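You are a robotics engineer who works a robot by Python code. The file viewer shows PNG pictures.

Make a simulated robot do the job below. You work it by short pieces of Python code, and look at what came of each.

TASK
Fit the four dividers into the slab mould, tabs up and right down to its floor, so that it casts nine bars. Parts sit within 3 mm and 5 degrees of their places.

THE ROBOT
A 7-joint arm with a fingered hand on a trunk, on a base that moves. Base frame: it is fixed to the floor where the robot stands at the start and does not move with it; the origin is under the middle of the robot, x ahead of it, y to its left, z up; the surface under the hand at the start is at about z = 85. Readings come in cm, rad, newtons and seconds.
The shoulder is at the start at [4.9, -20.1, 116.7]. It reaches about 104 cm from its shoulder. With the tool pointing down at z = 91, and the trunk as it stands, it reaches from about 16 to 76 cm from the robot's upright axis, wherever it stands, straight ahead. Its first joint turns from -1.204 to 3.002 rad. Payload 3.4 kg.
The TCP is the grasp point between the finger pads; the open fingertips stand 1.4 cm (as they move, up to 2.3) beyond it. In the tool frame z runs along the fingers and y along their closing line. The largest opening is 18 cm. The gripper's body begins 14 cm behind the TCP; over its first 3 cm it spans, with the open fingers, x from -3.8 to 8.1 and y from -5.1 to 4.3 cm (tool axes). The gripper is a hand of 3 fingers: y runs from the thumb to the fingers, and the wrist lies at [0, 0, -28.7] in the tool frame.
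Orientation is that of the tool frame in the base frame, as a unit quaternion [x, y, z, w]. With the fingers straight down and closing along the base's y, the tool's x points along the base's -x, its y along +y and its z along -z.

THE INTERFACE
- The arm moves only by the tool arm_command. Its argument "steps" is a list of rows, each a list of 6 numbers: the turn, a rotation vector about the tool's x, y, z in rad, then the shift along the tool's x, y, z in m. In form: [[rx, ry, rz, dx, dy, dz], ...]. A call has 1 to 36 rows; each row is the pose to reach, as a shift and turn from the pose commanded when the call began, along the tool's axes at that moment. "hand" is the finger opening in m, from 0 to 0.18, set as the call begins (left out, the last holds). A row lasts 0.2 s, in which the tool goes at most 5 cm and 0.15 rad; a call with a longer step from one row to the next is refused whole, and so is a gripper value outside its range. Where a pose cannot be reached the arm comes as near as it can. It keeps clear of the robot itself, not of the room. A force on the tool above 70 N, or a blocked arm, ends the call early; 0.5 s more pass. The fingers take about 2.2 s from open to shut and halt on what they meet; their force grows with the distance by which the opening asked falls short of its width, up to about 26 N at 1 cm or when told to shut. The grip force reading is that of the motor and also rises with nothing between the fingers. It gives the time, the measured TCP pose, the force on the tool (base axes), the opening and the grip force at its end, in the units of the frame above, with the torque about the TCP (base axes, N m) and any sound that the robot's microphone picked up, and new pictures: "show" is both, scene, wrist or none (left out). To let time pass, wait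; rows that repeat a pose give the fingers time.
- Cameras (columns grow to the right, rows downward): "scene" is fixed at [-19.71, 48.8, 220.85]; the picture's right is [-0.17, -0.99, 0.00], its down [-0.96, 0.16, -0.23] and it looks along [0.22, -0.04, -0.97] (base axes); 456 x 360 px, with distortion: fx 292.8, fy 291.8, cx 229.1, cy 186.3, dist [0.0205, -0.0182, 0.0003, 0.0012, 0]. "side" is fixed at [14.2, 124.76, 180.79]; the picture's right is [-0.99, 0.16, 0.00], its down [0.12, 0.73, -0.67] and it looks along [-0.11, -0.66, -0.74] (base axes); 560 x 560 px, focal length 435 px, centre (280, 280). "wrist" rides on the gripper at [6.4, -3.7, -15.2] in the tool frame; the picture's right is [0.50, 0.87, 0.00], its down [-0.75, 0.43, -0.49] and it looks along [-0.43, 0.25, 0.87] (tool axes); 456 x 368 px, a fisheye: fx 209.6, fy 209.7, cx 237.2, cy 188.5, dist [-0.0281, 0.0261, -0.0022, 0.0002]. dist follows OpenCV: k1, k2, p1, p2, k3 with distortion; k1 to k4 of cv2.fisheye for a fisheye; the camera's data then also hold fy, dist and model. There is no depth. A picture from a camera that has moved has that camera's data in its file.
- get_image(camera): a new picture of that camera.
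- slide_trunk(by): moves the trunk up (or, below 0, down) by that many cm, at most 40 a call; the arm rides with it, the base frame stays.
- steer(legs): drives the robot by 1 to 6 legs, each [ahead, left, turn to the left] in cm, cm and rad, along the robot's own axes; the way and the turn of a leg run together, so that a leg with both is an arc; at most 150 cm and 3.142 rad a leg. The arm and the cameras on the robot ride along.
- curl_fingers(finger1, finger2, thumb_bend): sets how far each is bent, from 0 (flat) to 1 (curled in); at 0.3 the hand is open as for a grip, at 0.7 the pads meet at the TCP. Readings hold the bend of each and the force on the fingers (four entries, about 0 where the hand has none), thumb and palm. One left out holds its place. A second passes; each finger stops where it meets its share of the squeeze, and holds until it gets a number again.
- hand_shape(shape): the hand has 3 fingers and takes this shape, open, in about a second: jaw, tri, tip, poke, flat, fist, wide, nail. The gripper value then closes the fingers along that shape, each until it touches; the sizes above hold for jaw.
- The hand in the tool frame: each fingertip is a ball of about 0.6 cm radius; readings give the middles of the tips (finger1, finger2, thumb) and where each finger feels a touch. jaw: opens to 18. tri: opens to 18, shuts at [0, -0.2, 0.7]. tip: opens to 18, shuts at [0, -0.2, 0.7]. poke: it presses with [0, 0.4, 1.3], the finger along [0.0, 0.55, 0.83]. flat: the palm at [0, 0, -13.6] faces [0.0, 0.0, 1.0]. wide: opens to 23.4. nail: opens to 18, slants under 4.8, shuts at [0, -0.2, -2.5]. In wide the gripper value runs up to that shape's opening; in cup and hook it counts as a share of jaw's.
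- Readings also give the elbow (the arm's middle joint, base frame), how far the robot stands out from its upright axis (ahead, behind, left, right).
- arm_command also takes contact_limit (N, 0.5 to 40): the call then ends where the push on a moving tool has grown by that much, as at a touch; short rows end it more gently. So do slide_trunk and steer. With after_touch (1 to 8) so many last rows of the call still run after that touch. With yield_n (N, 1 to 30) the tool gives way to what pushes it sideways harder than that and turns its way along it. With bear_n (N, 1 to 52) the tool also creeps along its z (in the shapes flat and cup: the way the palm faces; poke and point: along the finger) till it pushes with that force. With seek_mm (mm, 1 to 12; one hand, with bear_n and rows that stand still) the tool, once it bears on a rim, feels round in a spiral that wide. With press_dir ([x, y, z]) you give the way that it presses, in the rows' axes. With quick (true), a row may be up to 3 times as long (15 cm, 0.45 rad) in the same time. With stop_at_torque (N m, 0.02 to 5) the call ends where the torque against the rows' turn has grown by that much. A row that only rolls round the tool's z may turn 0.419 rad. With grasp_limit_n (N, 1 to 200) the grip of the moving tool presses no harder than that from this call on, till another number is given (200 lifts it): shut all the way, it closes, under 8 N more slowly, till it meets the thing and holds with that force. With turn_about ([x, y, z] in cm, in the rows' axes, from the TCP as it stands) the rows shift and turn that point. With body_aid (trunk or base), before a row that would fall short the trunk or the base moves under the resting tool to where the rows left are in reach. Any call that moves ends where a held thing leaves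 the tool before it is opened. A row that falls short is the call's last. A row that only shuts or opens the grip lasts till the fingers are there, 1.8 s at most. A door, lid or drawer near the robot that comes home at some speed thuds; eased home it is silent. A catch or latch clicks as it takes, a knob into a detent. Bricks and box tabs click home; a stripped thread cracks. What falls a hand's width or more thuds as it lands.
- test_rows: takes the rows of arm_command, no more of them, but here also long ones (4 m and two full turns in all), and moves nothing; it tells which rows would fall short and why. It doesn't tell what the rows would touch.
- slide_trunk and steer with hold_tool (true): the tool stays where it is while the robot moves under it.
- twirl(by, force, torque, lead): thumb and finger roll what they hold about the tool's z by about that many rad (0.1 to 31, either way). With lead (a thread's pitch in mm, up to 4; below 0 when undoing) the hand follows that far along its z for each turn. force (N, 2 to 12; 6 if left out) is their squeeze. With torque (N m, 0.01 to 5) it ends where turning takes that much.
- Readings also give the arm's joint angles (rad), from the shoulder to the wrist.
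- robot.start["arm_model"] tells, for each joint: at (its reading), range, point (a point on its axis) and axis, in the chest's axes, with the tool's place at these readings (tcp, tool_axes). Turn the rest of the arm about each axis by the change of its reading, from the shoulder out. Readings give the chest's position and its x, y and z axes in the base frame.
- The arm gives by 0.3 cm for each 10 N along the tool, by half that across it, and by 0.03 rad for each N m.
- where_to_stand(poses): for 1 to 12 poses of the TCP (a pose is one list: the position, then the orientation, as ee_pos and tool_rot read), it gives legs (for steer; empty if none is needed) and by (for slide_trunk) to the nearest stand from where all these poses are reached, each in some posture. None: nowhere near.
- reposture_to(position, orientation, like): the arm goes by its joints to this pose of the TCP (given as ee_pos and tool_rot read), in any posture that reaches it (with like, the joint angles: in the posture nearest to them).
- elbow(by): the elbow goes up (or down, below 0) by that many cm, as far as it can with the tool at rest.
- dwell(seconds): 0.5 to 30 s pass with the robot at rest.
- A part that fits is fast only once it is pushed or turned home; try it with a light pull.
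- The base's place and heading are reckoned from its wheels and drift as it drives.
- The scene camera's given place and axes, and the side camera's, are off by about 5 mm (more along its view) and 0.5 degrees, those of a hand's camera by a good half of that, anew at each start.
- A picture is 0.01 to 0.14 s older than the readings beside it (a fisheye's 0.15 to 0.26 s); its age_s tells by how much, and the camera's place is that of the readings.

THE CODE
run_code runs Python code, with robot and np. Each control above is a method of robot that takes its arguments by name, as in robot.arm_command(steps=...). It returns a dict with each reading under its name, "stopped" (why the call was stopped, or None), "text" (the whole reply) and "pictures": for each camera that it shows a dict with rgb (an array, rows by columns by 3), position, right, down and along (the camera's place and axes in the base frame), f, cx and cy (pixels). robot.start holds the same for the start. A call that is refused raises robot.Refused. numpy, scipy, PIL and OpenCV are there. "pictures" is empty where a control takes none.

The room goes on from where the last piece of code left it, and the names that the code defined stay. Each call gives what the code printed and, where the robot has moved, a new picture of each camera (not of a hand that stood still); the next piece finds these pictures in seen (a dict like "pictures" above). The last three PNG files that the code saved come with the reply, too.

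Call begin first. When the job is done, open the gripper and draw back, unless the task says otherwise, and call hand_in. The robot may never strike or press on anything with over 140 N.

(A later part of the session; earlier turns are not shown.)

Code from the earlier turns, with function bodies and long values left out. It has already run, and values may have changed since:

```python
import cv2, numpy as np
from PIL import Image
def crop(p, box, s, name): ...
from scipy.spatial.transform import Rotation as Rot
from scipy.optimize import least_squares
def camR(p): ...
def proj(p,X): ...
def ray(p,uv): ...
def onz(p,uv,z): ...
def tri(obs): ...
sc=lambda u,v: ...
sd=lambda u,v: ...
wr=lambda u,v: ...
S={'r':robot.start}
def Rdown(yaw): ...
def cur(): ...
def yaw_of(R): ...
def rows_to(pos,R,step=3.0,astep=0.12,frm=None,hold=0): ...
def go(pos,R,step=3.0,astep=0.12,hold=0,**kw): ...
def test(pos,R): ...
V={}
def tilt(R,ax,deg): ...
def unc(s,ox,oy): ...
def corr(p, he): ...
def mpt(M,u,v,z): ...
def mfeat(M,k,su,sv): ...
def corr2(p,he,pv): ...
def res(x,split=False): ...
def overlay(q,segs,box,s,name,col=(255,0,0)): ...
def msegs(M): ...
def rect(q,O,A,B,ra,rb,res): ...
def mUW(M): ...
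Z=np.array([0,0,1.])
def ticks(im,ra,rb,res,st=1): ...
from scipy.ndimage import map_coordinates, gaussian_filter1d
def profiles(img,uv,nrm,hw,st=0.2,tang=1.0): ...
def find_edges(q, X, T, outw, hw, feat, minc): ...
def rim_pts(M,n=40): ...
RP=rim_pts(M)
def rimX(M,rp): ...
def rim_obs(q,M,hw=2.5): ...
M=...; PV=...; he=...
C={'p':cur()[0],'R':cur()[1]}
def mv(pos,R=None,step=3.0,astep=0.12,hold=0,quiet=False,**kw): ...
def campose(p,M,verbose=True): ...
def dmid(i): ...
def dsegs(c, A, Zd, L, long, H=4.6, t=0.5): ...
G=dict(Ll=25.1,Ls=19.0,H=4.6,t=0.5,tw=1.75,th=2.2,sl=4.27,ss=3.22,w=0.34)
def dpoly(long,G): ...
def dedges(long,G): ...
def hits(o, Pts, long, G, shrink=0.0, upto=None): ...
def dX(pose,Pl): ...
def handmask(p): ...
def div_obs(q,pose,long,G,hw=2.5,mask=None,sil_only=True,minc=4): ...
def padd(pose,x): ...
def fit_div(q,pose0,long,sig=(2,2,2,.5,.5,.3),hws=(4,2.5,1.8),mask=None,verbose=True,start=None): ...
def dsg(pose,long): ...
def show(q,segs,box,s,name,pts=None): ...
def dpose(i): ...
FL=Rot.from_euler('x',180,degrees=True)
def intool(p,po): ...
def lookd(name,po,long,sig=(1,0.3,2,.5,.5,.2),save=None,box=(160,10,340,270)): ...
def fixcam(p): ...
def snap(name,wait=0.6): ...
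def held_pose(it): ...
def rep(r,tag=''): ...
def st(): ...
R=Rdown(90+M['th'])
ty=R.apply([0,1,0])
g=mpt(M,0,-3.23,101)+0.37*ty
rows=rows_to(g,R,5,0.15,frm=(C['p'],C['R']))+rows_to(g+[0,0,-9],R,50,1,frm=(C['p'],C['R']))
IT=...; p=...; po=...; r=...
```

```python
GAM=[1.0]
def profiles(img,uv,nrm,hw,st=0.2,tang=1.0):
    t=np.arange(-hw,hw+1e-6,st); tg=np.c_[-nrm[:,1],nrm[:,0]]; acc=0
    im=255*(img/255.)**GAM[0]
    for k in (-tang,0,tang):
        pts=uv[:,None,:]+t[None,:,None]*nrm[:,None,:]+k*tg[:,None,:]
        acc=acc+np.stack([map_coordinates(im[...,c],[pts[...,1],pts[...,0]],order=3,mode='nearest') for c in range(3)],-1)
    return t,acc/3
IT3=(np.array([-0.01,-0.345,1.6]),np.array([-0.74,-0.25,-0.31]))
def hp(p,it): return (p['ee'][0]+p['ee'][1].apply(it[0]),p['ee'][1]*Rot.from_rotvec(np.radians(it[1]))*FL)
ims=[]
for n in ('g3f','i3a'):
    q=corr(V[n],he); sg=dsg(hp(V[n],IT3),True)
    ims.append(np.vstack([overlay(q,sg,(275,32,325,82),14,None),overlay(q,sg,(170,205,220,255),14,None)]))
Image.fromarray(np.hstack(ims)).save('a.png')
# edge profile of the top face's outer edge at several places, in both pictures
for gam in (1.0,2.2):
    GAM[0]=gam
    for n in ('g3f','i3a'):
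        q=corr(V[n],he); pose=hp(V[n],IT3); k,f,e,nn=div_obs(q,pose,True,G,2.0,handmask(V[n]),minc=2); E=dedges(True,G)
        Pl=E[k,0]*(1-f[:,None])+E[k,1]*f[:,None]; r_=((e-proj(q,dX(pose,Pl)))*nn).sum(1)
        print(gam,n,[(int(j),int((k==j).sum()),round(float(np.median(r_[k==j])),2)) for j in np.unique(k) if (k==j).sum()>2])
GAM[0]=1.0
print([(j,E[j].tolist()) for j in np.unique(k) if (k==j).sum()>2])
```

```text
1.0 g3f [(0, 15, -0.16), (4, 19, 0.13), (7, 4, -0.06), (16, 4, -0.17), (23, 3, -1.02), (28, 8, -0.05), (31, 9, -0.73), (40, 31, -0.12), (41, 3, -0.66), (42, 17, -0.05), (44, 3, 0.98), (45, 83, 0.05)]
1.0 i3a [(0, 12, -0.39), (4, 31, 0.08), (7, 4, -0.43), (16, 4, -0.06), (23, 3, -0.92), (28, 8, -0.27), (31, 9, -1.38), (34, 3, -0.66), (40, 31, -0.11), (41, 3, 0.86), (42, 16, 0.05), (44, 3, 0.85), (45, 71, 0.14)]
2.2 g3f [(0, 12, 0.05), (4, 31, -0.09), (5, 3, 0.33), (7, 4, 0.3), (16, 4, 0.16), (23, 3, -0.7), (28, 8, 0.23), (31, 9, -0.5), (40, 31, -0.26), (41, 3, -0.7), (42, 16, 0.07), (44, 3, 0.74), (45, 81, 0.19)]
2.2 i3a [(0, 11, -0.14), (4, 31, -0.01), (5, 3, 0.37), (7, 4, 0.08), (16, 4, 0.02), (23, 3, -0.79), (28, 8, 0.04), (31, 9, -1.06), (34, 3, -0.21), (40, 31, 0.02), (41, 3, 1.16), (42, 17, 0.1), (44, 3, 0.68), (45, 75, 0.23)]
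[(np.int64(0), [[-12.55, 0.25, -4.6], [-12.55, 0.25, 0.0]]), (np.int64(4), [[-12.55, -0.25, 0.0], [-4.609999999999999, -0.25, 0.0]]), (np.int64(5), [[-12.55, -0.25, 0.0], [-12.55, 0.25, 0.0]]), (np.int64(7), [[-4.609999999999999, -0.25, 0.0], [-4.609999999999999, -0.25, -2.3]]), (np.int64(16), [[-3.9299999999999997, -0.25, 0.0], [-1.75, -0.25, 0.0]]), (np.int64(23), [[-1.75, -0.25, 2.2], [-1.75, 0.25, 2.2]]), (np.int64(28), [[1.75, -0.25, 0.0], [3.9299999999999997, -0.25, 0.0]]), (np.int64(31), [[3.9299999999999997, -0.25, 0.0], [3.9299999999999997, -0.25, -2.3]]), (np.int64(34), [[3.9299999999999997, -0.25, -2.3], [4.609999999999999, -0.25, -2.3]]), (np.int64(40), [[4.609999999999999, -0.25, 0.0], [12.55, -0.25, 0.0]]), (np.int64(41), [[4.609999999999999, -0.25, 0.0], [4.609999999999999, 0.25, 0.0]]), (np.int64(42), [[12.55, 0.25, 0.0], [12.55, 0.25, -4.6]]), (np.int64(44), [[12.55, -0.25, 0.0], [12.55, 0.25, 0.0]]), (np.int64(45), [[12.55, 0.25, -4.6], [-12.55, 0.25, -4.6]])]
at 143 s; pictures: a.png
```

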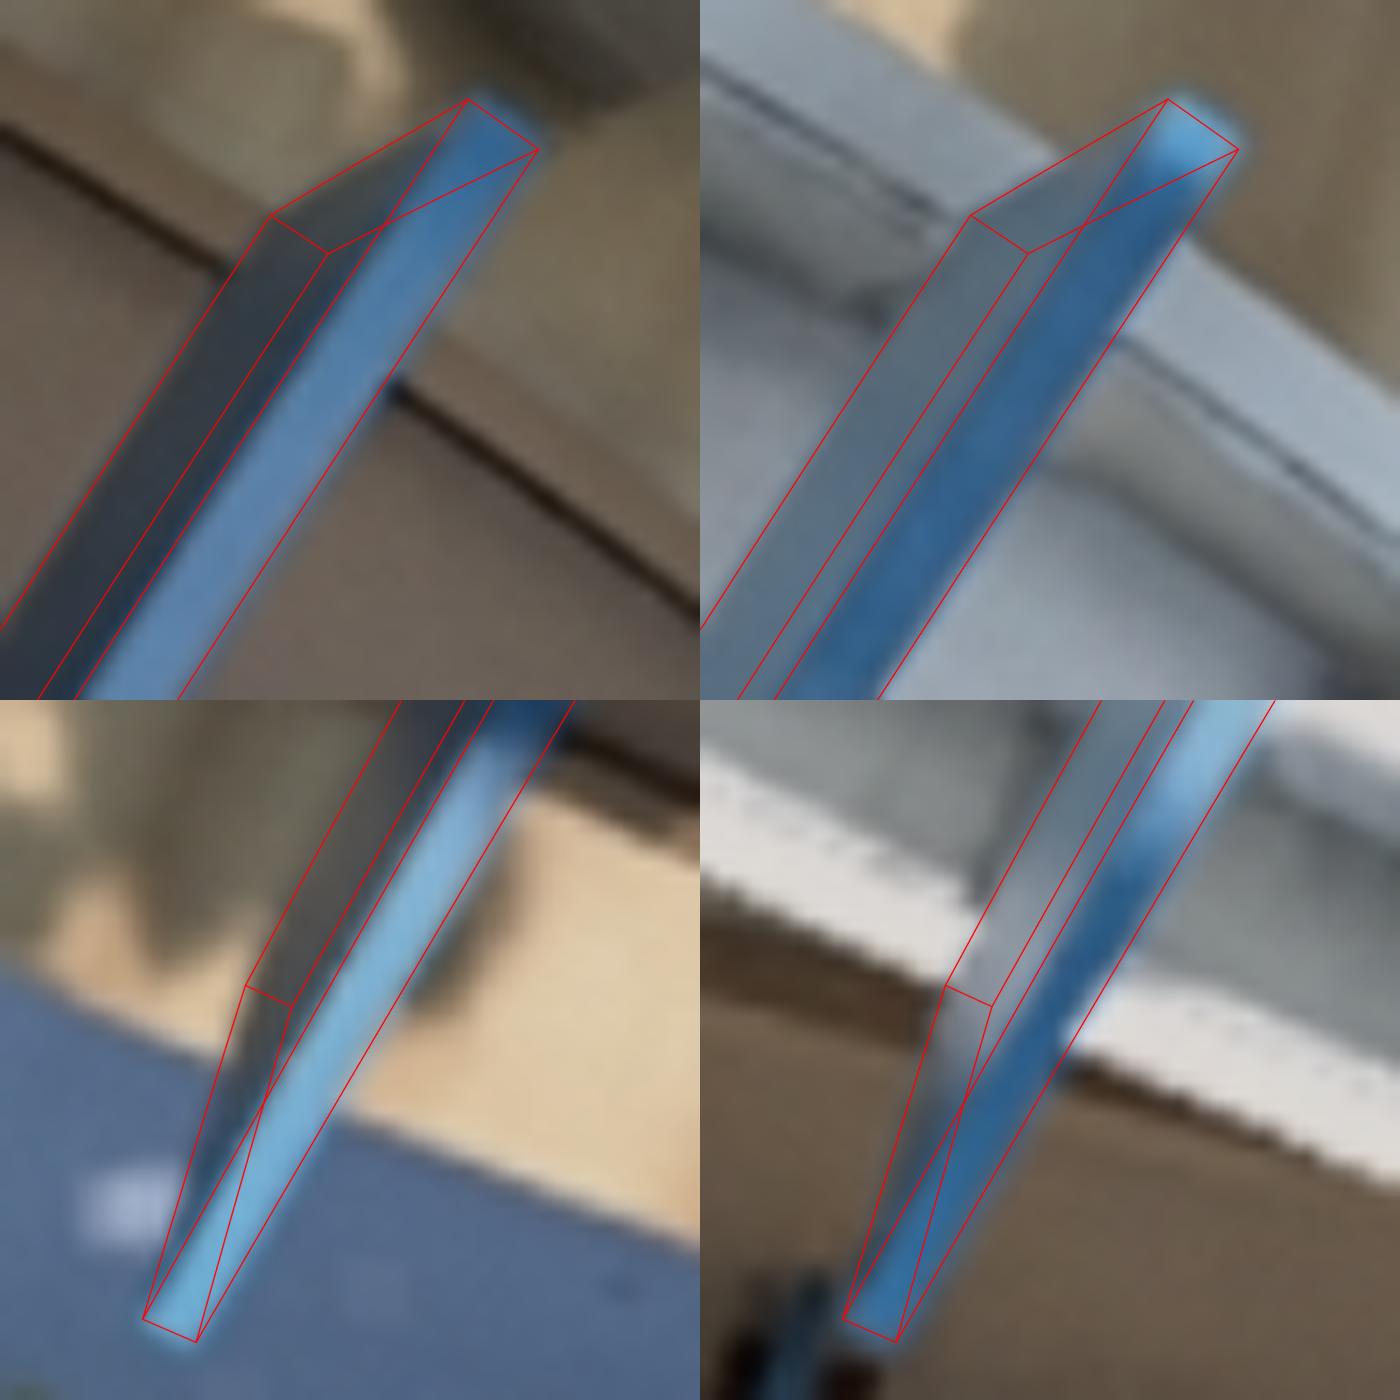

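```python
GAM[0]=1.6
def rim_obs(q,M,hw=2.5):
    U,W=mUW(M); X=rimX(M,RP); outw=RP[:,2:3]*U+RP[:,3:4]*W; T=np.cross(outw,Z)
    g0=GAM[0]; e,n,ok,pr,st=find_edges(q,X,T,outw,hw,lambda p:p[...,2],7)
    pr=255*(np.clip(pr,0,255)/255)**(1/g0)
    ins=pr[:,2:6].mean(1); outs=pr[:,-6:-2].mean(1)
    ok&=(ins.min(1)>95)&(ins.max(1)-ins.min(1)<55)&(outs[:,0]>outs[:,2]+8)
    return RP[ok],e[ok],n[ok]
mviews=['m1','m2','m3','m4','t0','t3','t4','t5']
PVm={n:campose(V[n],M,False) for n in mviews}
OB={n:rim_obs(corr2(V[n],he,PVm[n]),M,2) for n in mviews}
def res3(x):
    M_=dict(M); M_['A'],M_['B']=x[:2]; pv=x[2:].reshape(-1,6); out=[]
    for n,v in zip(mviews,pv):
        rp,e,nn=OB[n]; out+= [((proj(corr2(V[n],he,v),rimX(M_,rp))-e)*nn).sum(1),v[:3]/0.003*0.2,v[3:]/0.12*0.2]
    return np.concatenate(out)
s=least_squares(res3,np.r_[M['A'],M['B'],np.ravel([PVm[n] for n in mviews])],loss='soft_l1',f_scale=0.3)
print(s.x[:2],s.fun.std()); M['A'],M['B']=s.x[:2]; PVm=dict(zip(mviews,s.x[2:].reshape(-1,6)))
for n in mviews: print(n,PVm[n]*[57.3,57.3,57.3,1,1,1])
U,W=mUW(M); M['a']=12.4; M['b']=9.27
rowsI=[]; data=[]
for n in mviews:
    q=corr2(V[n],he,PVm[n]); row=[]
    for gi,(u,v,A,Nn,kind) in enumerate([(M['a'],3.23,W,-U,'U'),(M['a'],-3.23,-W,-U,'U'),(-M['a'],3.23,W,U,'U'),(-M['a'],-3.23,-W,U,'U'),(4.27,M['b'],U,-W,'V'),(-4.27,M['b'],-U,-W,'V'),(4.27,-M['b'],U,W,'V'),(-4.27,-M['b'],-U,W,'V')]):
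        O=mpt(M,u,v,M['zr']); im=rect(q,O,A,-Z,(-1.5,1.5),(-1,5.5),0.025)
        d=q['position']-O; tn=d@A/(d@Nn)
        pr=((im[int(1.9/0.025):int(3.6/0.025)].astype(float)/255)**1.6).mean((0,2)); xs=np.arange(len(pr))*0.025-1.5
        g=gaussian_filter1d(pr,2,order=1); i0=np.argmin(np.where((xs<0.05)&(xs>-.7),g,9)); i1=np.argmax(np.where((xs>-0.05)&(xs<.7),g,-9))
        if im[...,0].mean()>0.8*im[...,1].mean() and d@Nn>5: data.append((kind,gi,n,tn,xs[i0],xs[i1]))
        im=ticks(im,(-1.5,1.5),(-1,5.5),0.025); im[:,-1]=0; row.append(im)
    rowsI.append(np.hstack(row))
Image.fromarray(np.vstack(rowsI[:4])).save('a.png')
for kind in 'UV':
    dd=np.array([d[3:] for d in data if d[0]==kind and abs(d[3])<1.0]); print(kind); print(np.c_[dd,dd[:,1:].mean(1),dd[:,2]-dd[:,1]])
    print(np.polyfit(dd[:,0],dd[:,1:].mean(1),1))
```

```text
[13.904 10.75 ] 0.27761889199961415
m1 [ 0.033 -0.031  0.043 -0.069 -0.039  0.321]
m2 [-0.012 -0.239  0.044  0.033 -0.01   0.023]
m3 [-0.024 -0.051 -0.059  0.016 -0.042 -0.095]
m4 [ 0.    -0.158 -0.023 -0.027  0.096  0.024]
t0 [ 0.019 -0.268 -0.14   0.093 -0.166 -0.105]
t3 [ 0.207 -0.064  0.006  0.064 -0.297 -0.088]
t4 [-0.135 -0.211 -0.04   0.024 -0.182 -0.149]
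t5 [-0.063 -0.217 -0.029  0.168 -0.086 -0.031]
U
[[-0.666 -0.425  0.25  -0.088  0.675]
 [ 0.251 -0.225  0.375  0.075  0.6  ]
 [ 0.425 -0.2    0.375  0.088  0.575]
 [-0.018 -0.3    0.3    0.     0.6  ]
 [-0.339 -0.375  0.275 -0.05   0.65 ]
 [-0.049 -0.3    0.275 -0.012  0.575]
 [-0.909 -0.475  0.175 -0.15   0.65 ]
 [ 0.224 -0.275  0.35   0.038  0.625]
 [-0.398 -0.375  0.275 -0.05   0.65 ]
 [ 0.064 -0.25   0.35   0.05   0.6  ]
 [-0.101 -0.325  0.275 -0.025  0.6  ]
 [-0.582 -0.375  0.3   -0.037  0.675]
 [-0.062 -0.35   0.275 -0.037  0.625]
 [-0.359 -0.35   0.3   -0.025  0.65 ]
 [ 0.015 -0.3    0.35   0.025  0.65 ]
 [-0.354 -0.375  0.275 -0.05   0.65 ]
 [ 0.049 -0.275  0.325  0.025  0.6  ]
 [-0.151 -0.325  0.225 -0.05   0.55 ]
 [-0.19  -0.35   0.3   -0.025  0.65 ]
 [-0.49  -0.35   0.2   -0.075  0.55 ]
 [-0.617 -0.475  0.15  -0.162  0.625]
 [ 0.173 -0.275  0.4    0.063  0.675]
 [ 0.543 -0.225  0.4    0.088  0.625]
 [ 0.183 -0.275  0.375  0.05   0.65 ]
 [ 0.575 -0.2    0.425  0.113  0.625]]
[0.174 0.01 ]
V
[[-0.454 -0.425  0.125 -0.15   0.55 ]
 [-0.066 -0.25   0.4    0.075  0.65 ]
 [ 0.218 -0.275  0.375  0.05   0.65 ]
 [-0.816 -0.45   0.25  -0.1    0.7  ]
 [ 0.114 -0.2    0.375  0.088  0.575]
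 [ 0.192 -0.2    0.35   0.075  0.55 ]
 [-0.814 -0.425  0.25  -0.088  0.675]
 [-0.189 -0.675  0.225 -0.225  0.9  ]
 [-0.115 -0.35   0.225 -0.062  0.575]
 [-0.625 -0.375  0.325 -0.025  0.7  ]
 [ 0.408 -0.225  0.375  0.075  0.6  ]
 [-0.852 -0.475  0.2   -0.137  0.675]
 [ 0.184  0.     0.375  0.188  0.375]
 [ 0.258 -0.225  0.4    0.088  0.625]
 [ 0.238 -0.175  0.425  0.125  0.6  ]
 [-0.678 -0.425  0.25  -0.088  0.675]
 [ 0.136 -0.675  0.375 -0.15   1.05 ]
 [-0.671 -0.425  0.225 -0.1    0.65 ]
 [ 0.135 -0.675  0.675  0.     1.35 ]]
[0.171 0.011]
at 143 s; pictures: a.png
```

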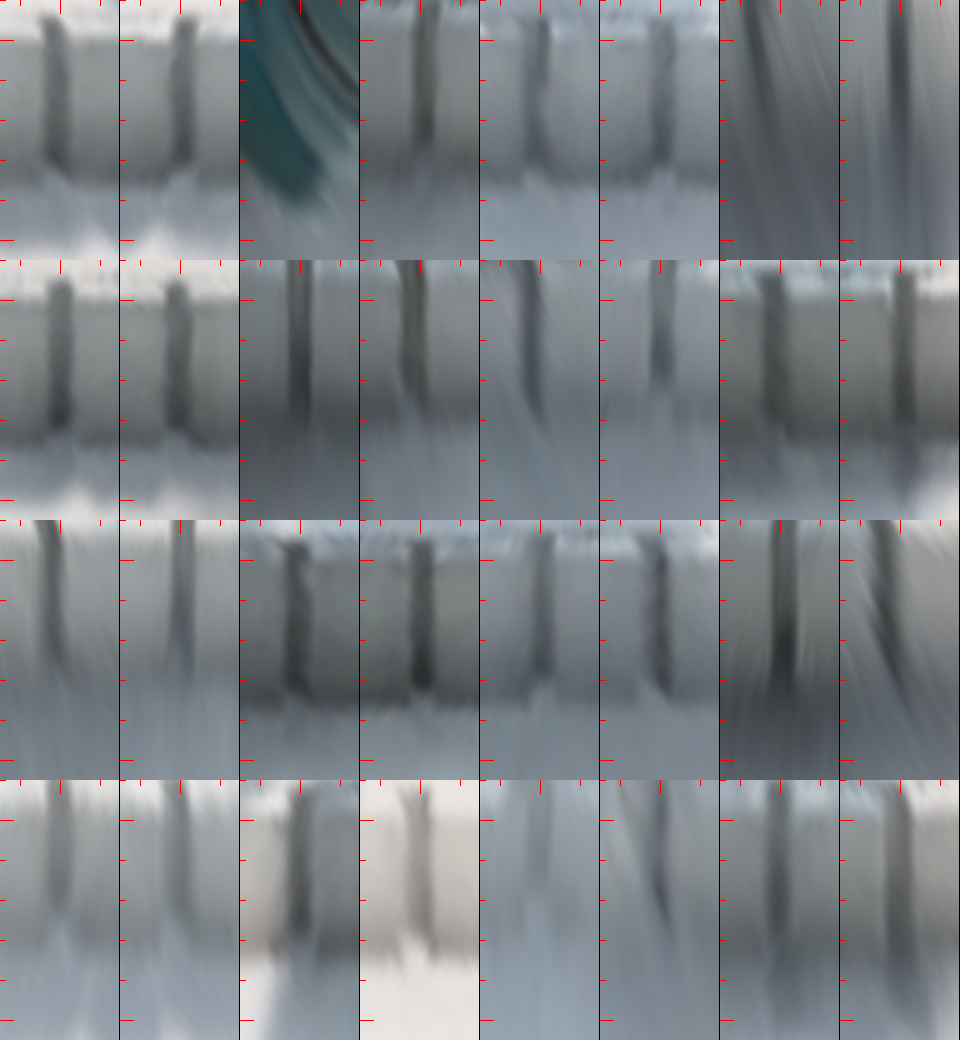

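```python
M['gv']=3.24; M['gu']=4.28
def inmould(X): 
    U,W=mUW(M); d=np.array(X)-[M['cx'],M['cy'],M['zr']]; return np.array([d@U,d@W,d[2]])
def relpose(p,it,long,verbose=True):
    pv=campose(p,M,False); c,R=p['ee']; Rt=Rot.from_rotvec(pv[:3])*R; ct=c+pv[3:]
    pose=(ct+Rt.apply(it[0]),Rt*Rot.from_rotvec(np.radians(it[1]))*FL); h=(G['Ll'] if long else G['Ls'])/2
    e=[inmould(dX(pose,[sx*h,0,z])) for z in (-G['H'],0) for sx in (1,-1)]
    if verbose: print('  pv',pv*[57.3,57.3,57.3,1,1,1],'\n  bottom',e[0],e[1],' top',e[2],e[3])
    return pose,corr2(p,he,pv),e
def target(long,side,zb):
    # divider pose with its bottom zb above the rim
    if long: return (mpt(M,0,side*M['gv'],M['zr']+zb+G['H']),Rot.from_euler('z',M['th']-90,degrees=True))
    return (mpt(M,side*M['gu'],0,M['zr']+zb+G['H']),Rot.from_euler('z',M['th']+180,degrees=True))
def align(pose,tg,gain=1.0,**kw):
    dR=tg[1]*pose[1].inv(); pv=campose(V['last'],M,False); ct=C['p']+pv[3:]
    new=tg[0]+dR.apply(ct-pose[0]); d=new-ct
    print('  move',d,np.degrees(dR.as_rotvec()))
    return mv(C['p']+gain*d,Rot.from_rotvec(gain*dR.as_rotvec())*C['R'],step=0.4,quiet=True,**kw)
def ends(q,pose,long,name,s=14,n=25,extra=[]):
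    h=(G['Ll'] if long else G['Ls'])/2; rows=[]
    for sx in (1,-1):
        c=np.round(proj(q,dX(pose,[sx*h,0,-G['H']+1]))[0]).astype(int); box=(c[0]-n,max(c[1]-n,0),c[0]+n,max(c[1]-n,0)+2*n)
        rows.append(np.hstack([overlay(q,[],box,s,None),overlay(q,dsg(pose,long)+extra,box,s,None)]))
    Image.fromarray(np.vstack(rows)).save(name)
def gsegs():
    L=[]
    for su in (1,-1):
        for sv in (1,-1):
            for w in (.3,-.3):
                L.append((mpt(M,su*12.4,sv*M['gv']+w,M['zr']-.05),mpt(M,su*12.8,sv*M['gv']+w,M['zr']-.05)))
                L.append((mpt(M,su*M['gu']+w,sv*9.27,M['zr']-.05),mpt(M,su*M['gu']+w,sv*9.67,M['zr']-.05)))
    return L
p=V['last']=V['i3a']; pose,q,e=relpose(p,IT3,True)
align(pose,target(True,-1,0.5),contact_limit=3)
p=snap('last'); pose,q,e=relpose(p,IT3,True); st(); ends(q,pose,True,'a.png',extra=gsegs())
```

```text
pv [ 0.202 -0.244  0.013  0.141 -0.232  0.059] 
  bottom [-12.656  -3.012   1.408] [12.442 -3.154  1.639]  top [-12.698  -2.965   6.008] [12.4   -3.107  6.238]
  move [-0.147  0.233 -1.027] [-0.698 -0.358 -0.325]
  pv [ 0.173 -0.158 -0.16   0.044 -0.172  0.038] 
  bottom [-12.535  -3.399   0.491] [12.565 -3.322  0.467]  top [-12.531  -3.394   5.091] [12.569 -3.316  5.067]
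   t 144.2 F [-0.05, -0.26, -0.4] gap 0.42 ff [0.0, 0.0, 0.0, 0.0, 14.8, 0.0] tips [[0.39, 0.26, 0.71], [-0.39, 0.29, 0.75], [0.03, -0.94, 0.68]] touch [None, None, [0.0, -0.66, 0.66]]
at 144 s; pictures: scene, wrist, side, a.png
```

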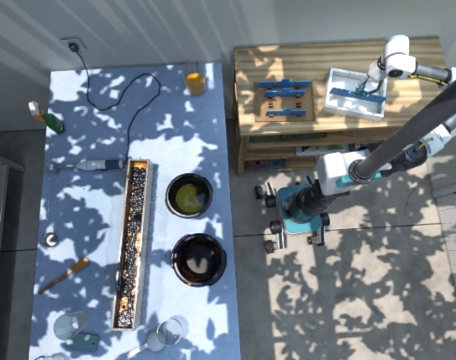

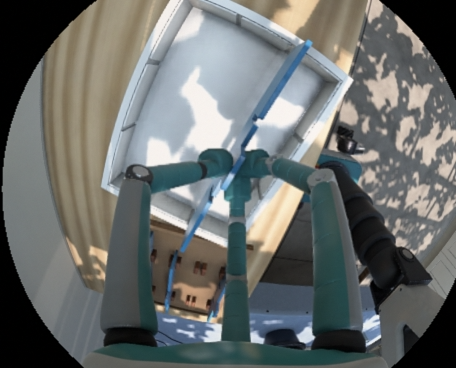

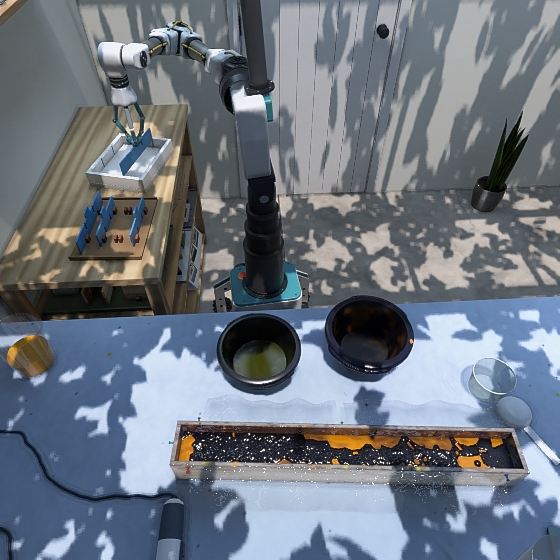

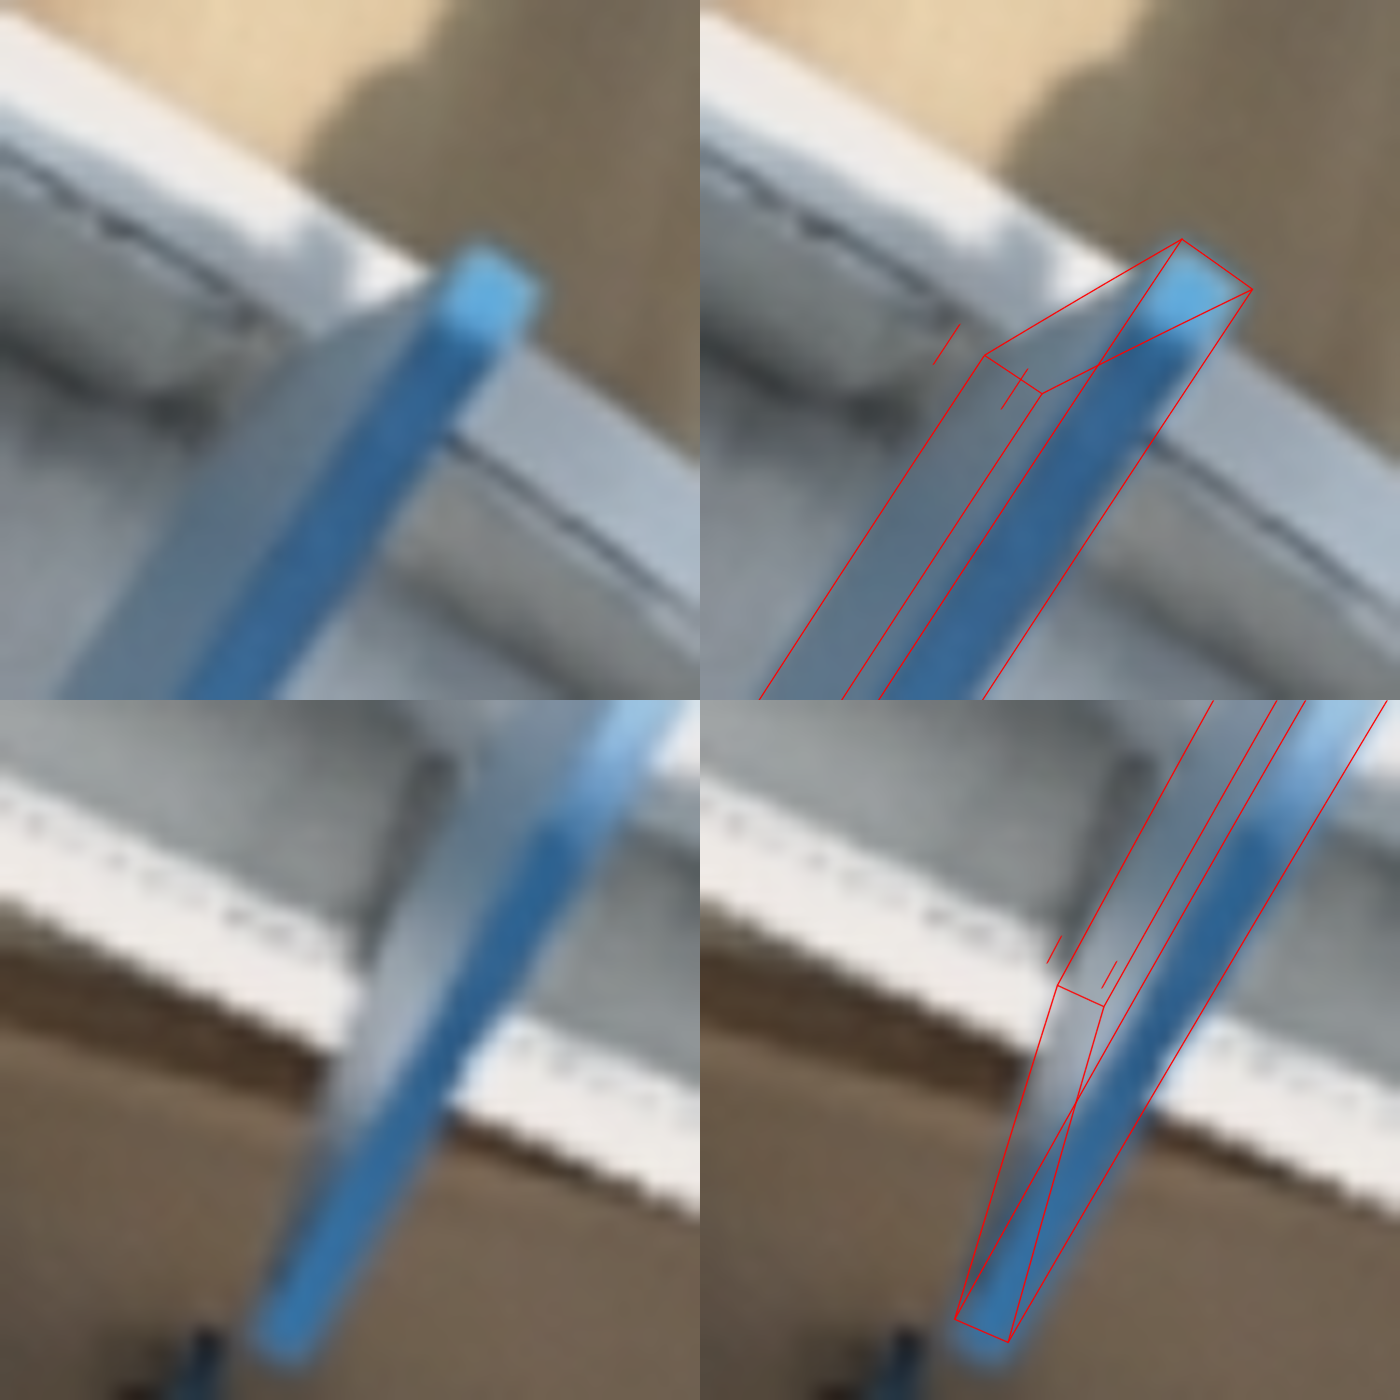

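```python
GAM[0]=1.8
# geometry fit: views x dividers in the rack
gv_=['r1','r2','r3','g3a','g3b']
PVd={n:(PV[n].copy() if n in PV else np.zeros(6)) for n in gv_}
DP={i:dpose(i) for i in (1,2,3,4)}; XD={i:np.zeros(6) for i in DP}
gk=['Ll','Ls','H','t','tw','th','sl','ss','w']
for it_ in range(3):
    OBd={}
    for n in gv_:
        q=corr2(V[n],he,PVd[n]); m_=handmask(V[n])
        for i in DP: OBd[n,i]=div_obs(q,padd(DP[i],XD[i]),i%2==1,G,(3.5,2,1.6)[it_],m_,minc=2)
    def res4(x,split=False):
        G_=dict(zip(gk,x[:9])); xd=x[9:33].reshape(4,6); pv=x[33:].reshape(-1,6); out=[]; E={0:dedges(False,G_),1:dedges(True,G_)}
        for n,v in zip(gv_,pv):
            q=corr2(V[n],he,v)
            for i in DP:
                k,f,e,nn=OBd[n,i]; Pl=E[i%2][k,0]*(1-f[:,None])+E[i%2][k,1]*f[:,None]
                out.append(((proj(q,dX(padd(DP[i],xd[i-1]),Pl))-e)*nn).sum(1))
            out+=[v[:3]/0.003*0.5,v[3:]/0.1*0.5]
        out+=[xd[:,0]/0.01,xd[:,1]/0.001,(xd[:,5]-xd[:,5].mean())/0.01]
        return np.concatenate(out)
    s=least_squares(res4,np.r_[[G[k] for k in gk],np.ravel([XD[i] for i in DP]),np.ravel([PVd[n] for n in gv_])],loss='soft_l1',f_scale=0.3,max_nfev=25)
    G=dict(zip(gk,[float(v) for v in s.x[:9]])); XD=dict(zip(DP,s.x[9:33].reshape(4,6))); PVd=dict(zip(gv_,s.x[33:].reshape(-1,6)))
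    print({k:round(v,3) for k,v in G.items()},s.fun.std(),len(s.fun))
for i in DP: print(i,padd(DP[i],XD[i])[0],XD[i]*[57.3,57.3,57.3,1,1,1])
for n in ('g3f','i3a','last'):
    p=V[n]; q=corr(p,he); po,e=fit_div(q,hp(p,IT3),True,sig=(2,1,2,.5,.5,.2),hws=(2.5,1.6),mask=handmask(p)); print(n,*intool(p,po))
q=corr2(V['r3'],he,PVd['r3']); show(q,sum([dsg(padd(DP[i],XD[i]),i%2==1) for i in DP],[]),(135,10,345,240),6,'a.png')
```

```text
{'Ll': 25.198, 'Ls': 18.999, 'H': 4.899, 't': 0.423, 'tw': 1.703, 'th': 2.153, 'sl': 4.183, 'ss': 3.19, 'w': 0.372} 0.8596233808609451 3680
{'Ll': 25.193, 'Ls': 19.006, 'H': 4.911, 't': 0.43, 'tw': 1.708, 'th': 2.143, 'sl': 4.182, 'ss': 3.182, 'w': 0.373} 0.47551720649925966 3623
{'Ll': 25.212, 'Ls': 19.025, 'H': 4.919, 't': 0.442, 'tw': 1.71, 'th': 2.154, 'sl': 4.184, 'ss': 3.184, 'w': 0.371} 0.3734255207264458 3562
1 [57.448  7.531 91.247] [ 0.049 -0.001 -0.389  0.035  0.103 -0.103]
2 [52.4    8.28  91.245] [ 0.014  0.014 -0.306  0.029  0.042 -0.105]
3 [47.351  9.014 91.234] [ 0.291 -0.011 -0.363  0.06   0.012 -0.116]
4 [42.319  9.758 91.258] [ 0.254  0.006 -0.423 -0.011 -0.055 -0.092]
  div n 210 rms 0.24 d [ 0.371  0.331 -0.051  0.064 -0.023  0.01 ]
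g3f [ 0.054 -0.323  1.59 ] [-0.37  -0.581 -0.256]
  div n 208 rms 0.29 d [ 0.45  -0.027  0.043 -0.005 -0.031  0.013]
i3a [-0.015 -0.315  1.587] [-0.29  -0.225 -0.353]
  div n 200 rms 0.22 d [ 0.528  0.724  0.048 -0.035 -0.029  0.017]
last [-0.045 -0.316  1.582] [-0.214 -0.976 -0.352]
at 144 s; pictures: a.png
```

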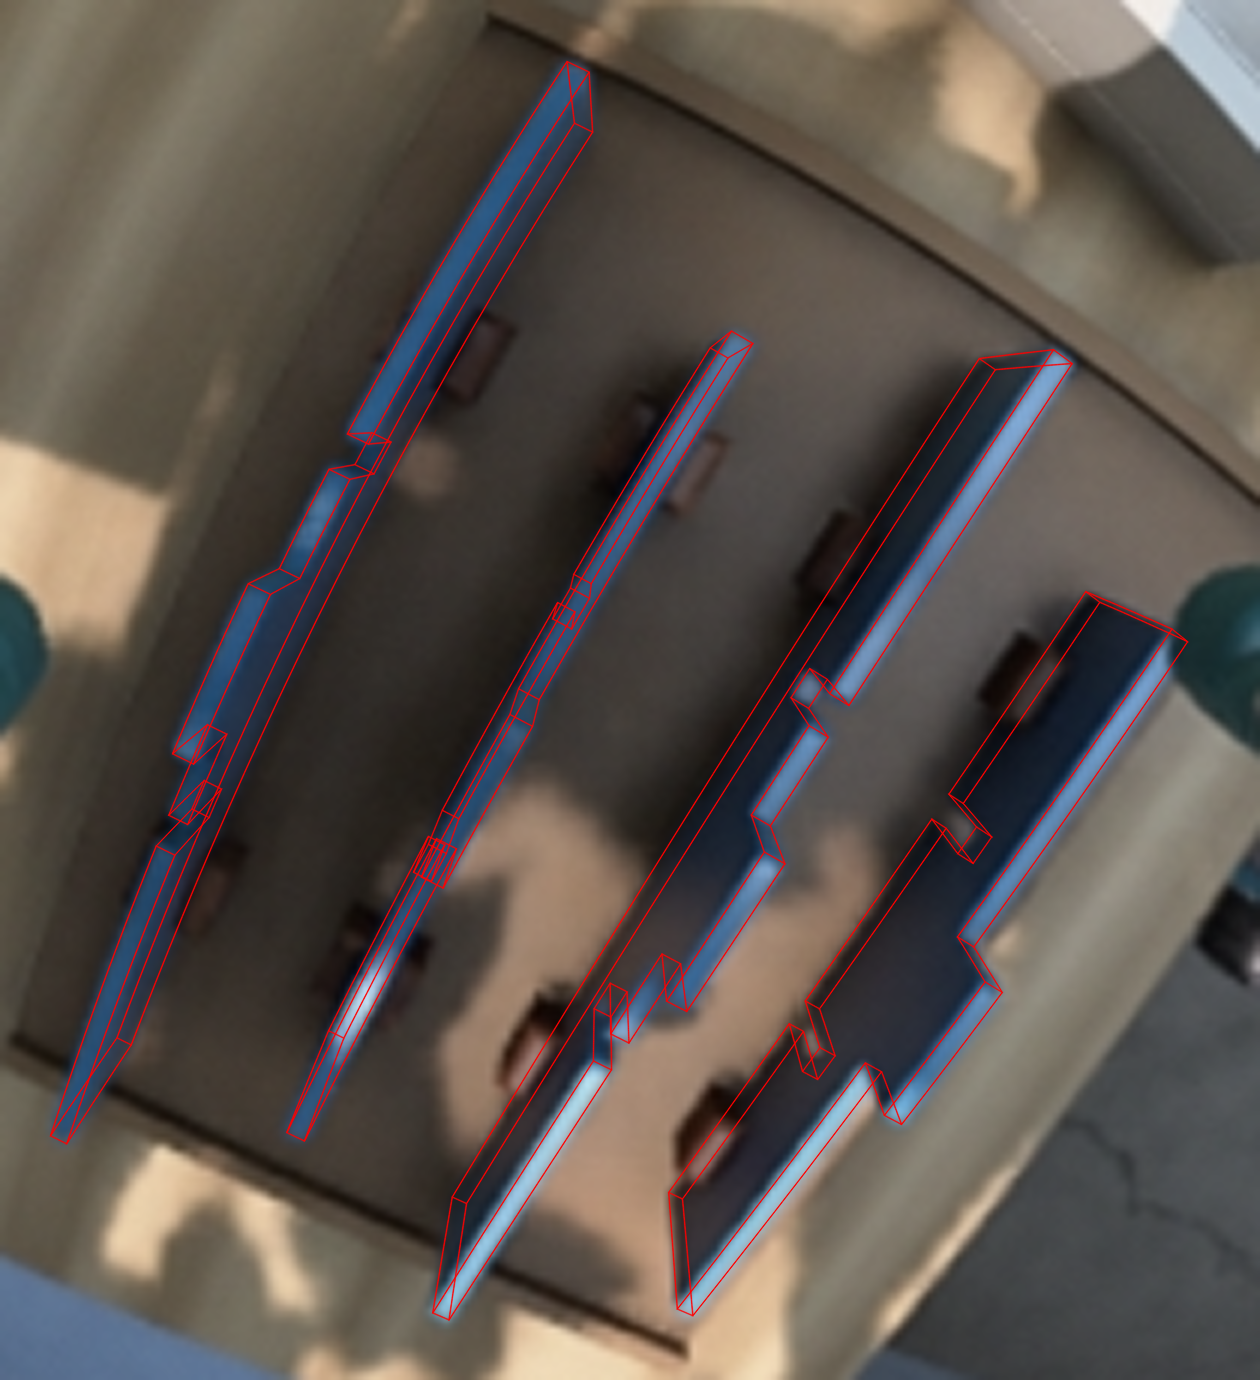

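```python
k_=0.981
for k in ('A','B','a','b','gu','gv'): M[k]*=k_
M['zr']=91.45; GAM[0]=1.8
def gsegs():
    L=[]
    for su in (1,-1):
        for sv in (1,-1):
            for w in (.3,-.3):
                L.append((mpt(M,su*12.25,sv*M['gv']+w,M['zr']-.05),mpt(M,su*12.65,sv*M['gv']+w,M['zr']-.05)))
                L.append((mpt(M,su*M['gu']+w,sv*9.15,M['zr']-.05),mpt(M,su*M['gu']+w,sv*9.55,M['zr']-.05)))
    return L
for n in mviews: print(n,campose(V[n],M,False)*[57.3,57.3,57.3,1,1,1])
def refit(p,it,long,sig=(1,1,1,.3,.3,.1)):
    q=corr(p,he); po,e=fit_div(q,hp(p,it),long,sig=sig,hws=(2.5,1.6),mask=handmask(p),verbose=False); it=intool(p,po); print('  in tool',*it); return it
IT3=(np.array([0.02,-0.32,1.59]),np.array([-0.33,-0.4,-0.3]))
for n in ('i3a','last'):
    p=V[n]; it=refit(p,IT3,True); pose,q,e=relpose(p,it,True)
ends(q,pose,True,'a.png',extra=gsegs())
```

```text
m1 [ 0.042 -0.045  0.046  0.076 -0.032  0.31 ]
m2 [-0.003 -0.248  0.043  0.019  0.108  0.022]
m3 [-0.033 -0.067 -0.057  0.045 -0.193 -0.099]
m4 [-0.003 -0.195 -0.022 -0.095  0.06  -0.097]
t0 [ 0.047 -0.277 -0.141  0.076 -0.032 -0.127]
t3 [ 0.243 -0.101  0.013  0.094 -0.187 -0.112]
t4 [-0.158 -0.187 -0.046 -0.042 -0.019 -0.169]
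t5 [-0.045 -0.221 -0.028  0.095  0.068 -0.019]
  in tool [-0.014 -0.315  1.584] [-0.288 -0.223 -0.354]
  pv [ 0.207 -0.24   0.004  0.186 -0.117  0.04 ] 
  bottom [-12.584  -2.999   0.678] [12.626 -3.156  0.899]  top [-12.627  -2.987   5.596] [12.584 -3.144  5.817]
  in tool [-0.044 -0.316  1.583] [-0.213 -0.978 -0.351]
  pv [ 0.19  -0.156 -0.159  0.093 -0.068  0.038] 
  bottom [-12.378  -3.364  -0.387] [12.832 -3.308 -0.085]  top [-12.436  -3.403   4.531] [12.774 -3.347  4.833]
at 144 s; pictures: a.png
```

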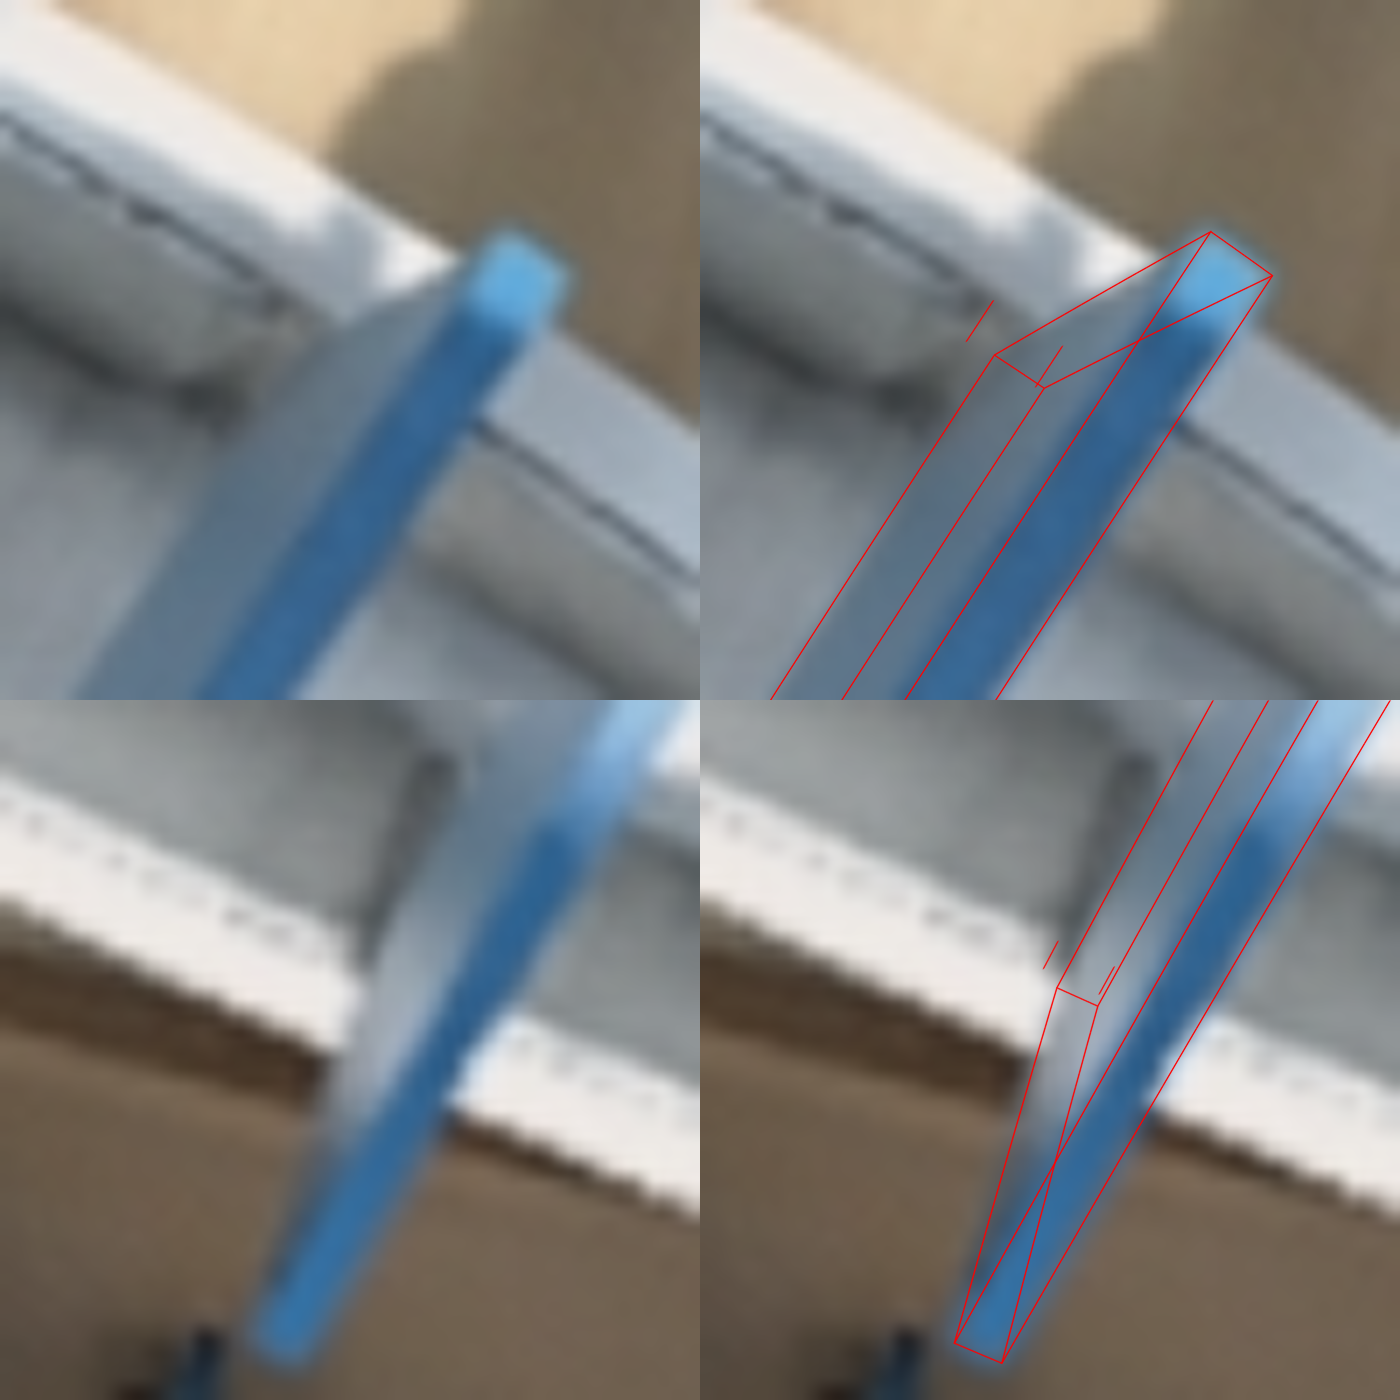

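```python
M0_=dict(M)
def setscale(k):
    for a,v in dict(A=13.904,B=10.75,a=12.4,b=9.27,gu=4.27,gv=3.235).items(): M[a]=v*k
    M['zr']=91.037+(1-k)*21.7
setscale(0.99)
mv(C['p']+[0,0,0.6],step=0.3,quiet=True)
p=snap('last'); it=refit(p,IT3,True); pose,q,e=relpose(p,it,True); st(); ends(q,pose,True,'a.png',extra=gsegs())
```

```text
in tool [-0.01  -0.314  1.592] [-0.247 -0.135 -0.379]
  pv [ 0.213 -0.174 -0.192  0.123 -0.137 -0.034] 
  bottom [-12.536  -3.319   0.508] [12.676 -3.257  0.45 ]  top [-12.525  -3.355   5.426] [12.687 -3.293  5.369]
   t 145.6 F [-0.07, -0.21, -0.22] gap 0.42 ff [0.1, 0.1, 0.1, 0.0, 14.8, 0.0] tips [[0.39, 0.26, 0.71], [-0.39, 0.29, 0.75], [0.03, -0.94, 0.68]] touch [None, None, [-0.01, -0.58, 0.69]]
at 146 s; pictures: scene, wrist, side, a.png
```

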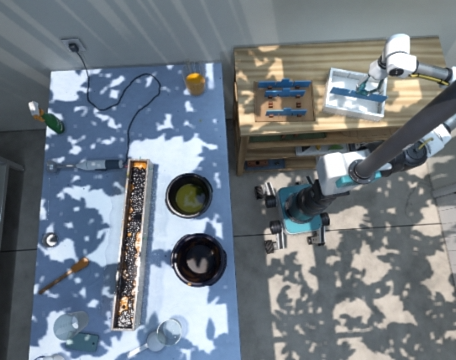

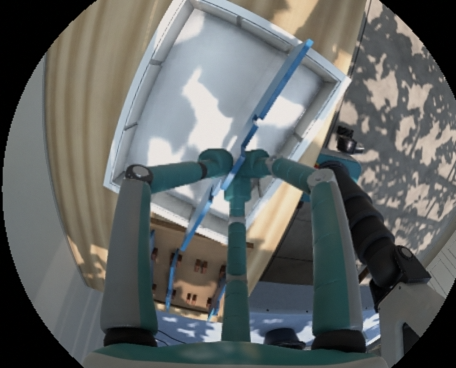

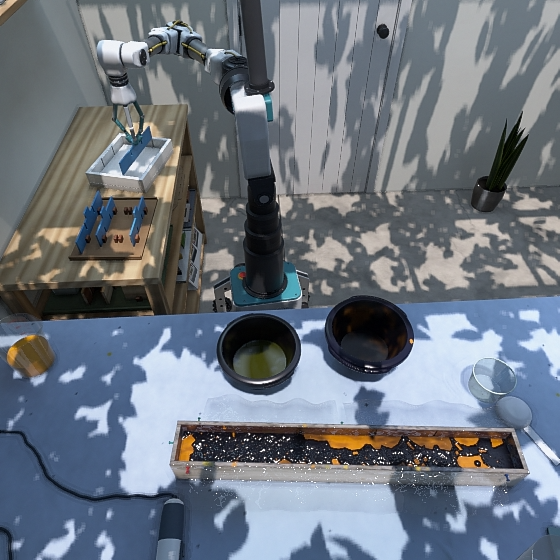

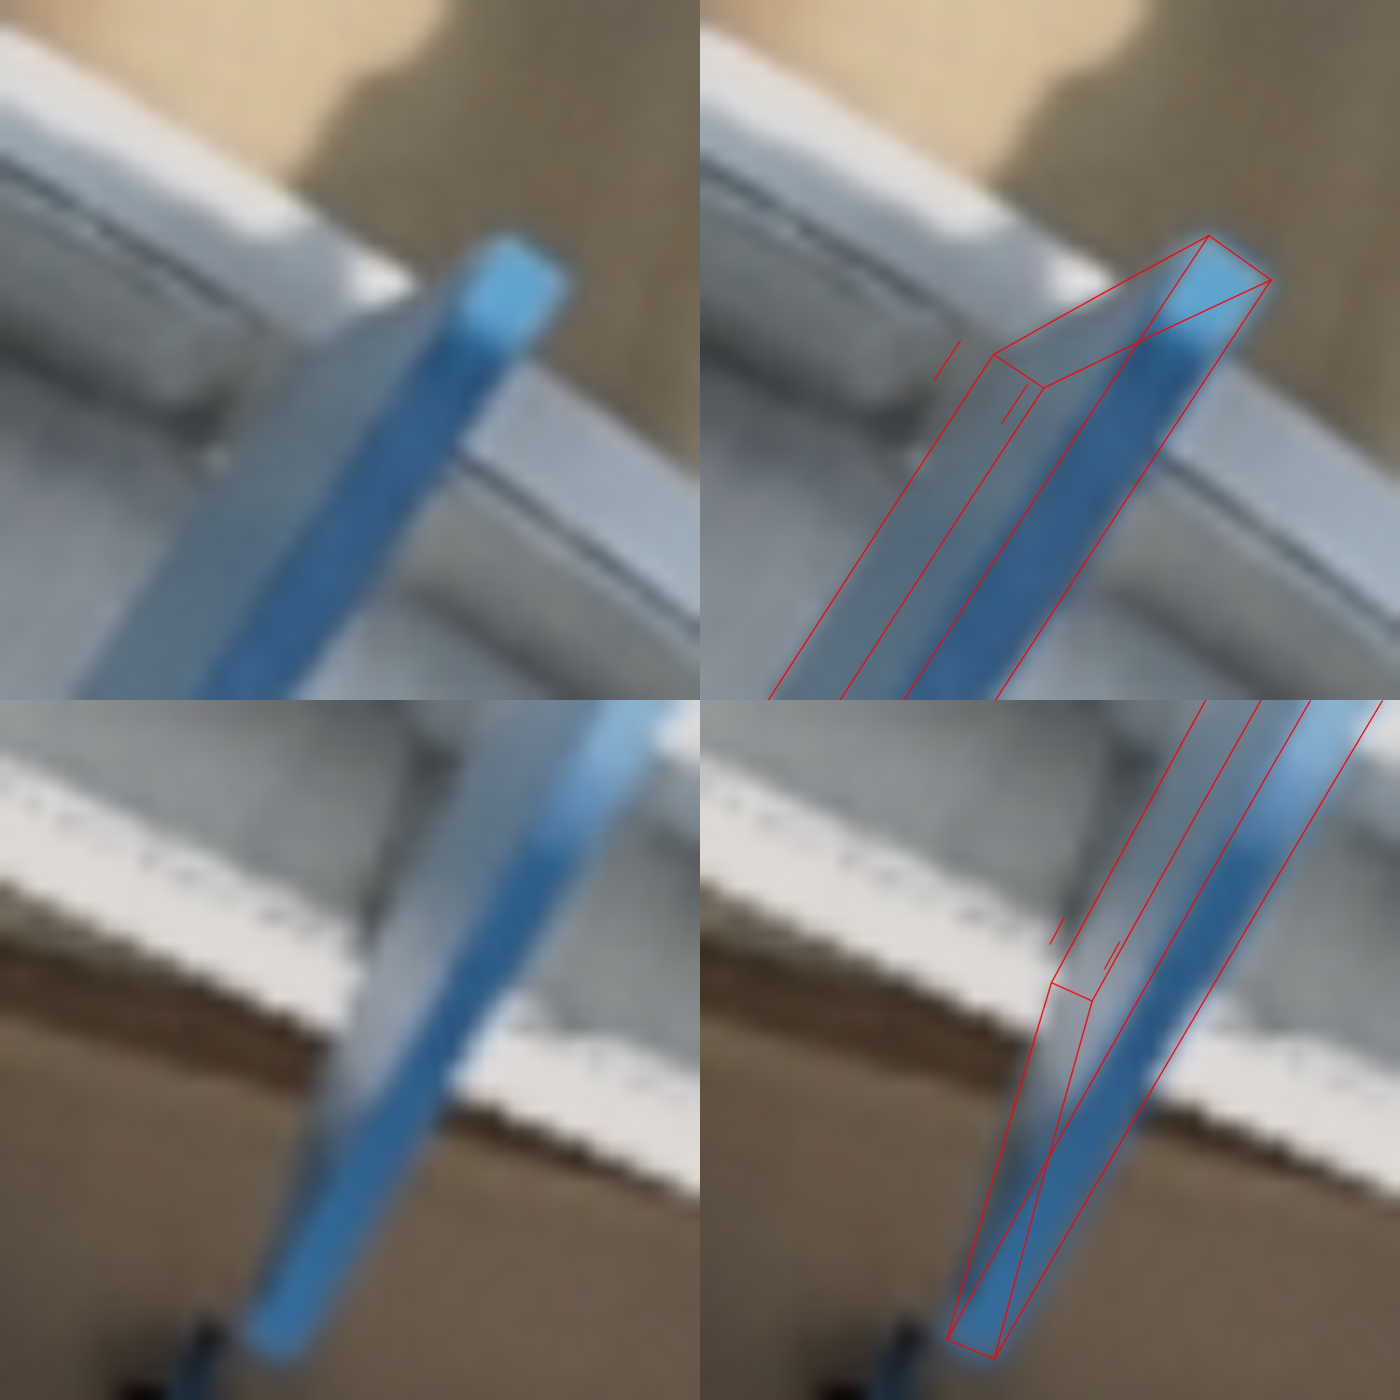

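```python
align(pose,target(True,-1,0.25))
p=snap('last'); it=refit(p,IT3,True); pose,q,e=relpose(p,it,True); st()
```

```text
move [ 0.094 -0.127 -0.226] [0.272 0.347 0.14 ]
  in tool [-0.015 -0.312  1.59 ] [-0.217 -0.116 -0.412]
  pv [ 0.126  0.017  0.189  0.196 -0.249 -0.03 ] 
  bottom [-12.695  -3.018   0.292] [12.516 -3.201  0.219]  top [-12.681  -3.008   5.21 ] [12.53  -3.191  5.137]
   t 146.9 F [-0.19, 0.2, -0.62] gap 0.42 ff [0.0, 0.0, 0.0, 0.0, 14.8, 0.0] tips [[0.39, 0.26, 0.71], [-0.39, 0.29, 0.75], [0.03, -0.94, 0.68]] touch [None, None, [-0.06, -0.58, 0.7]]
at 147 s; pictures: scene, wrist, side
```

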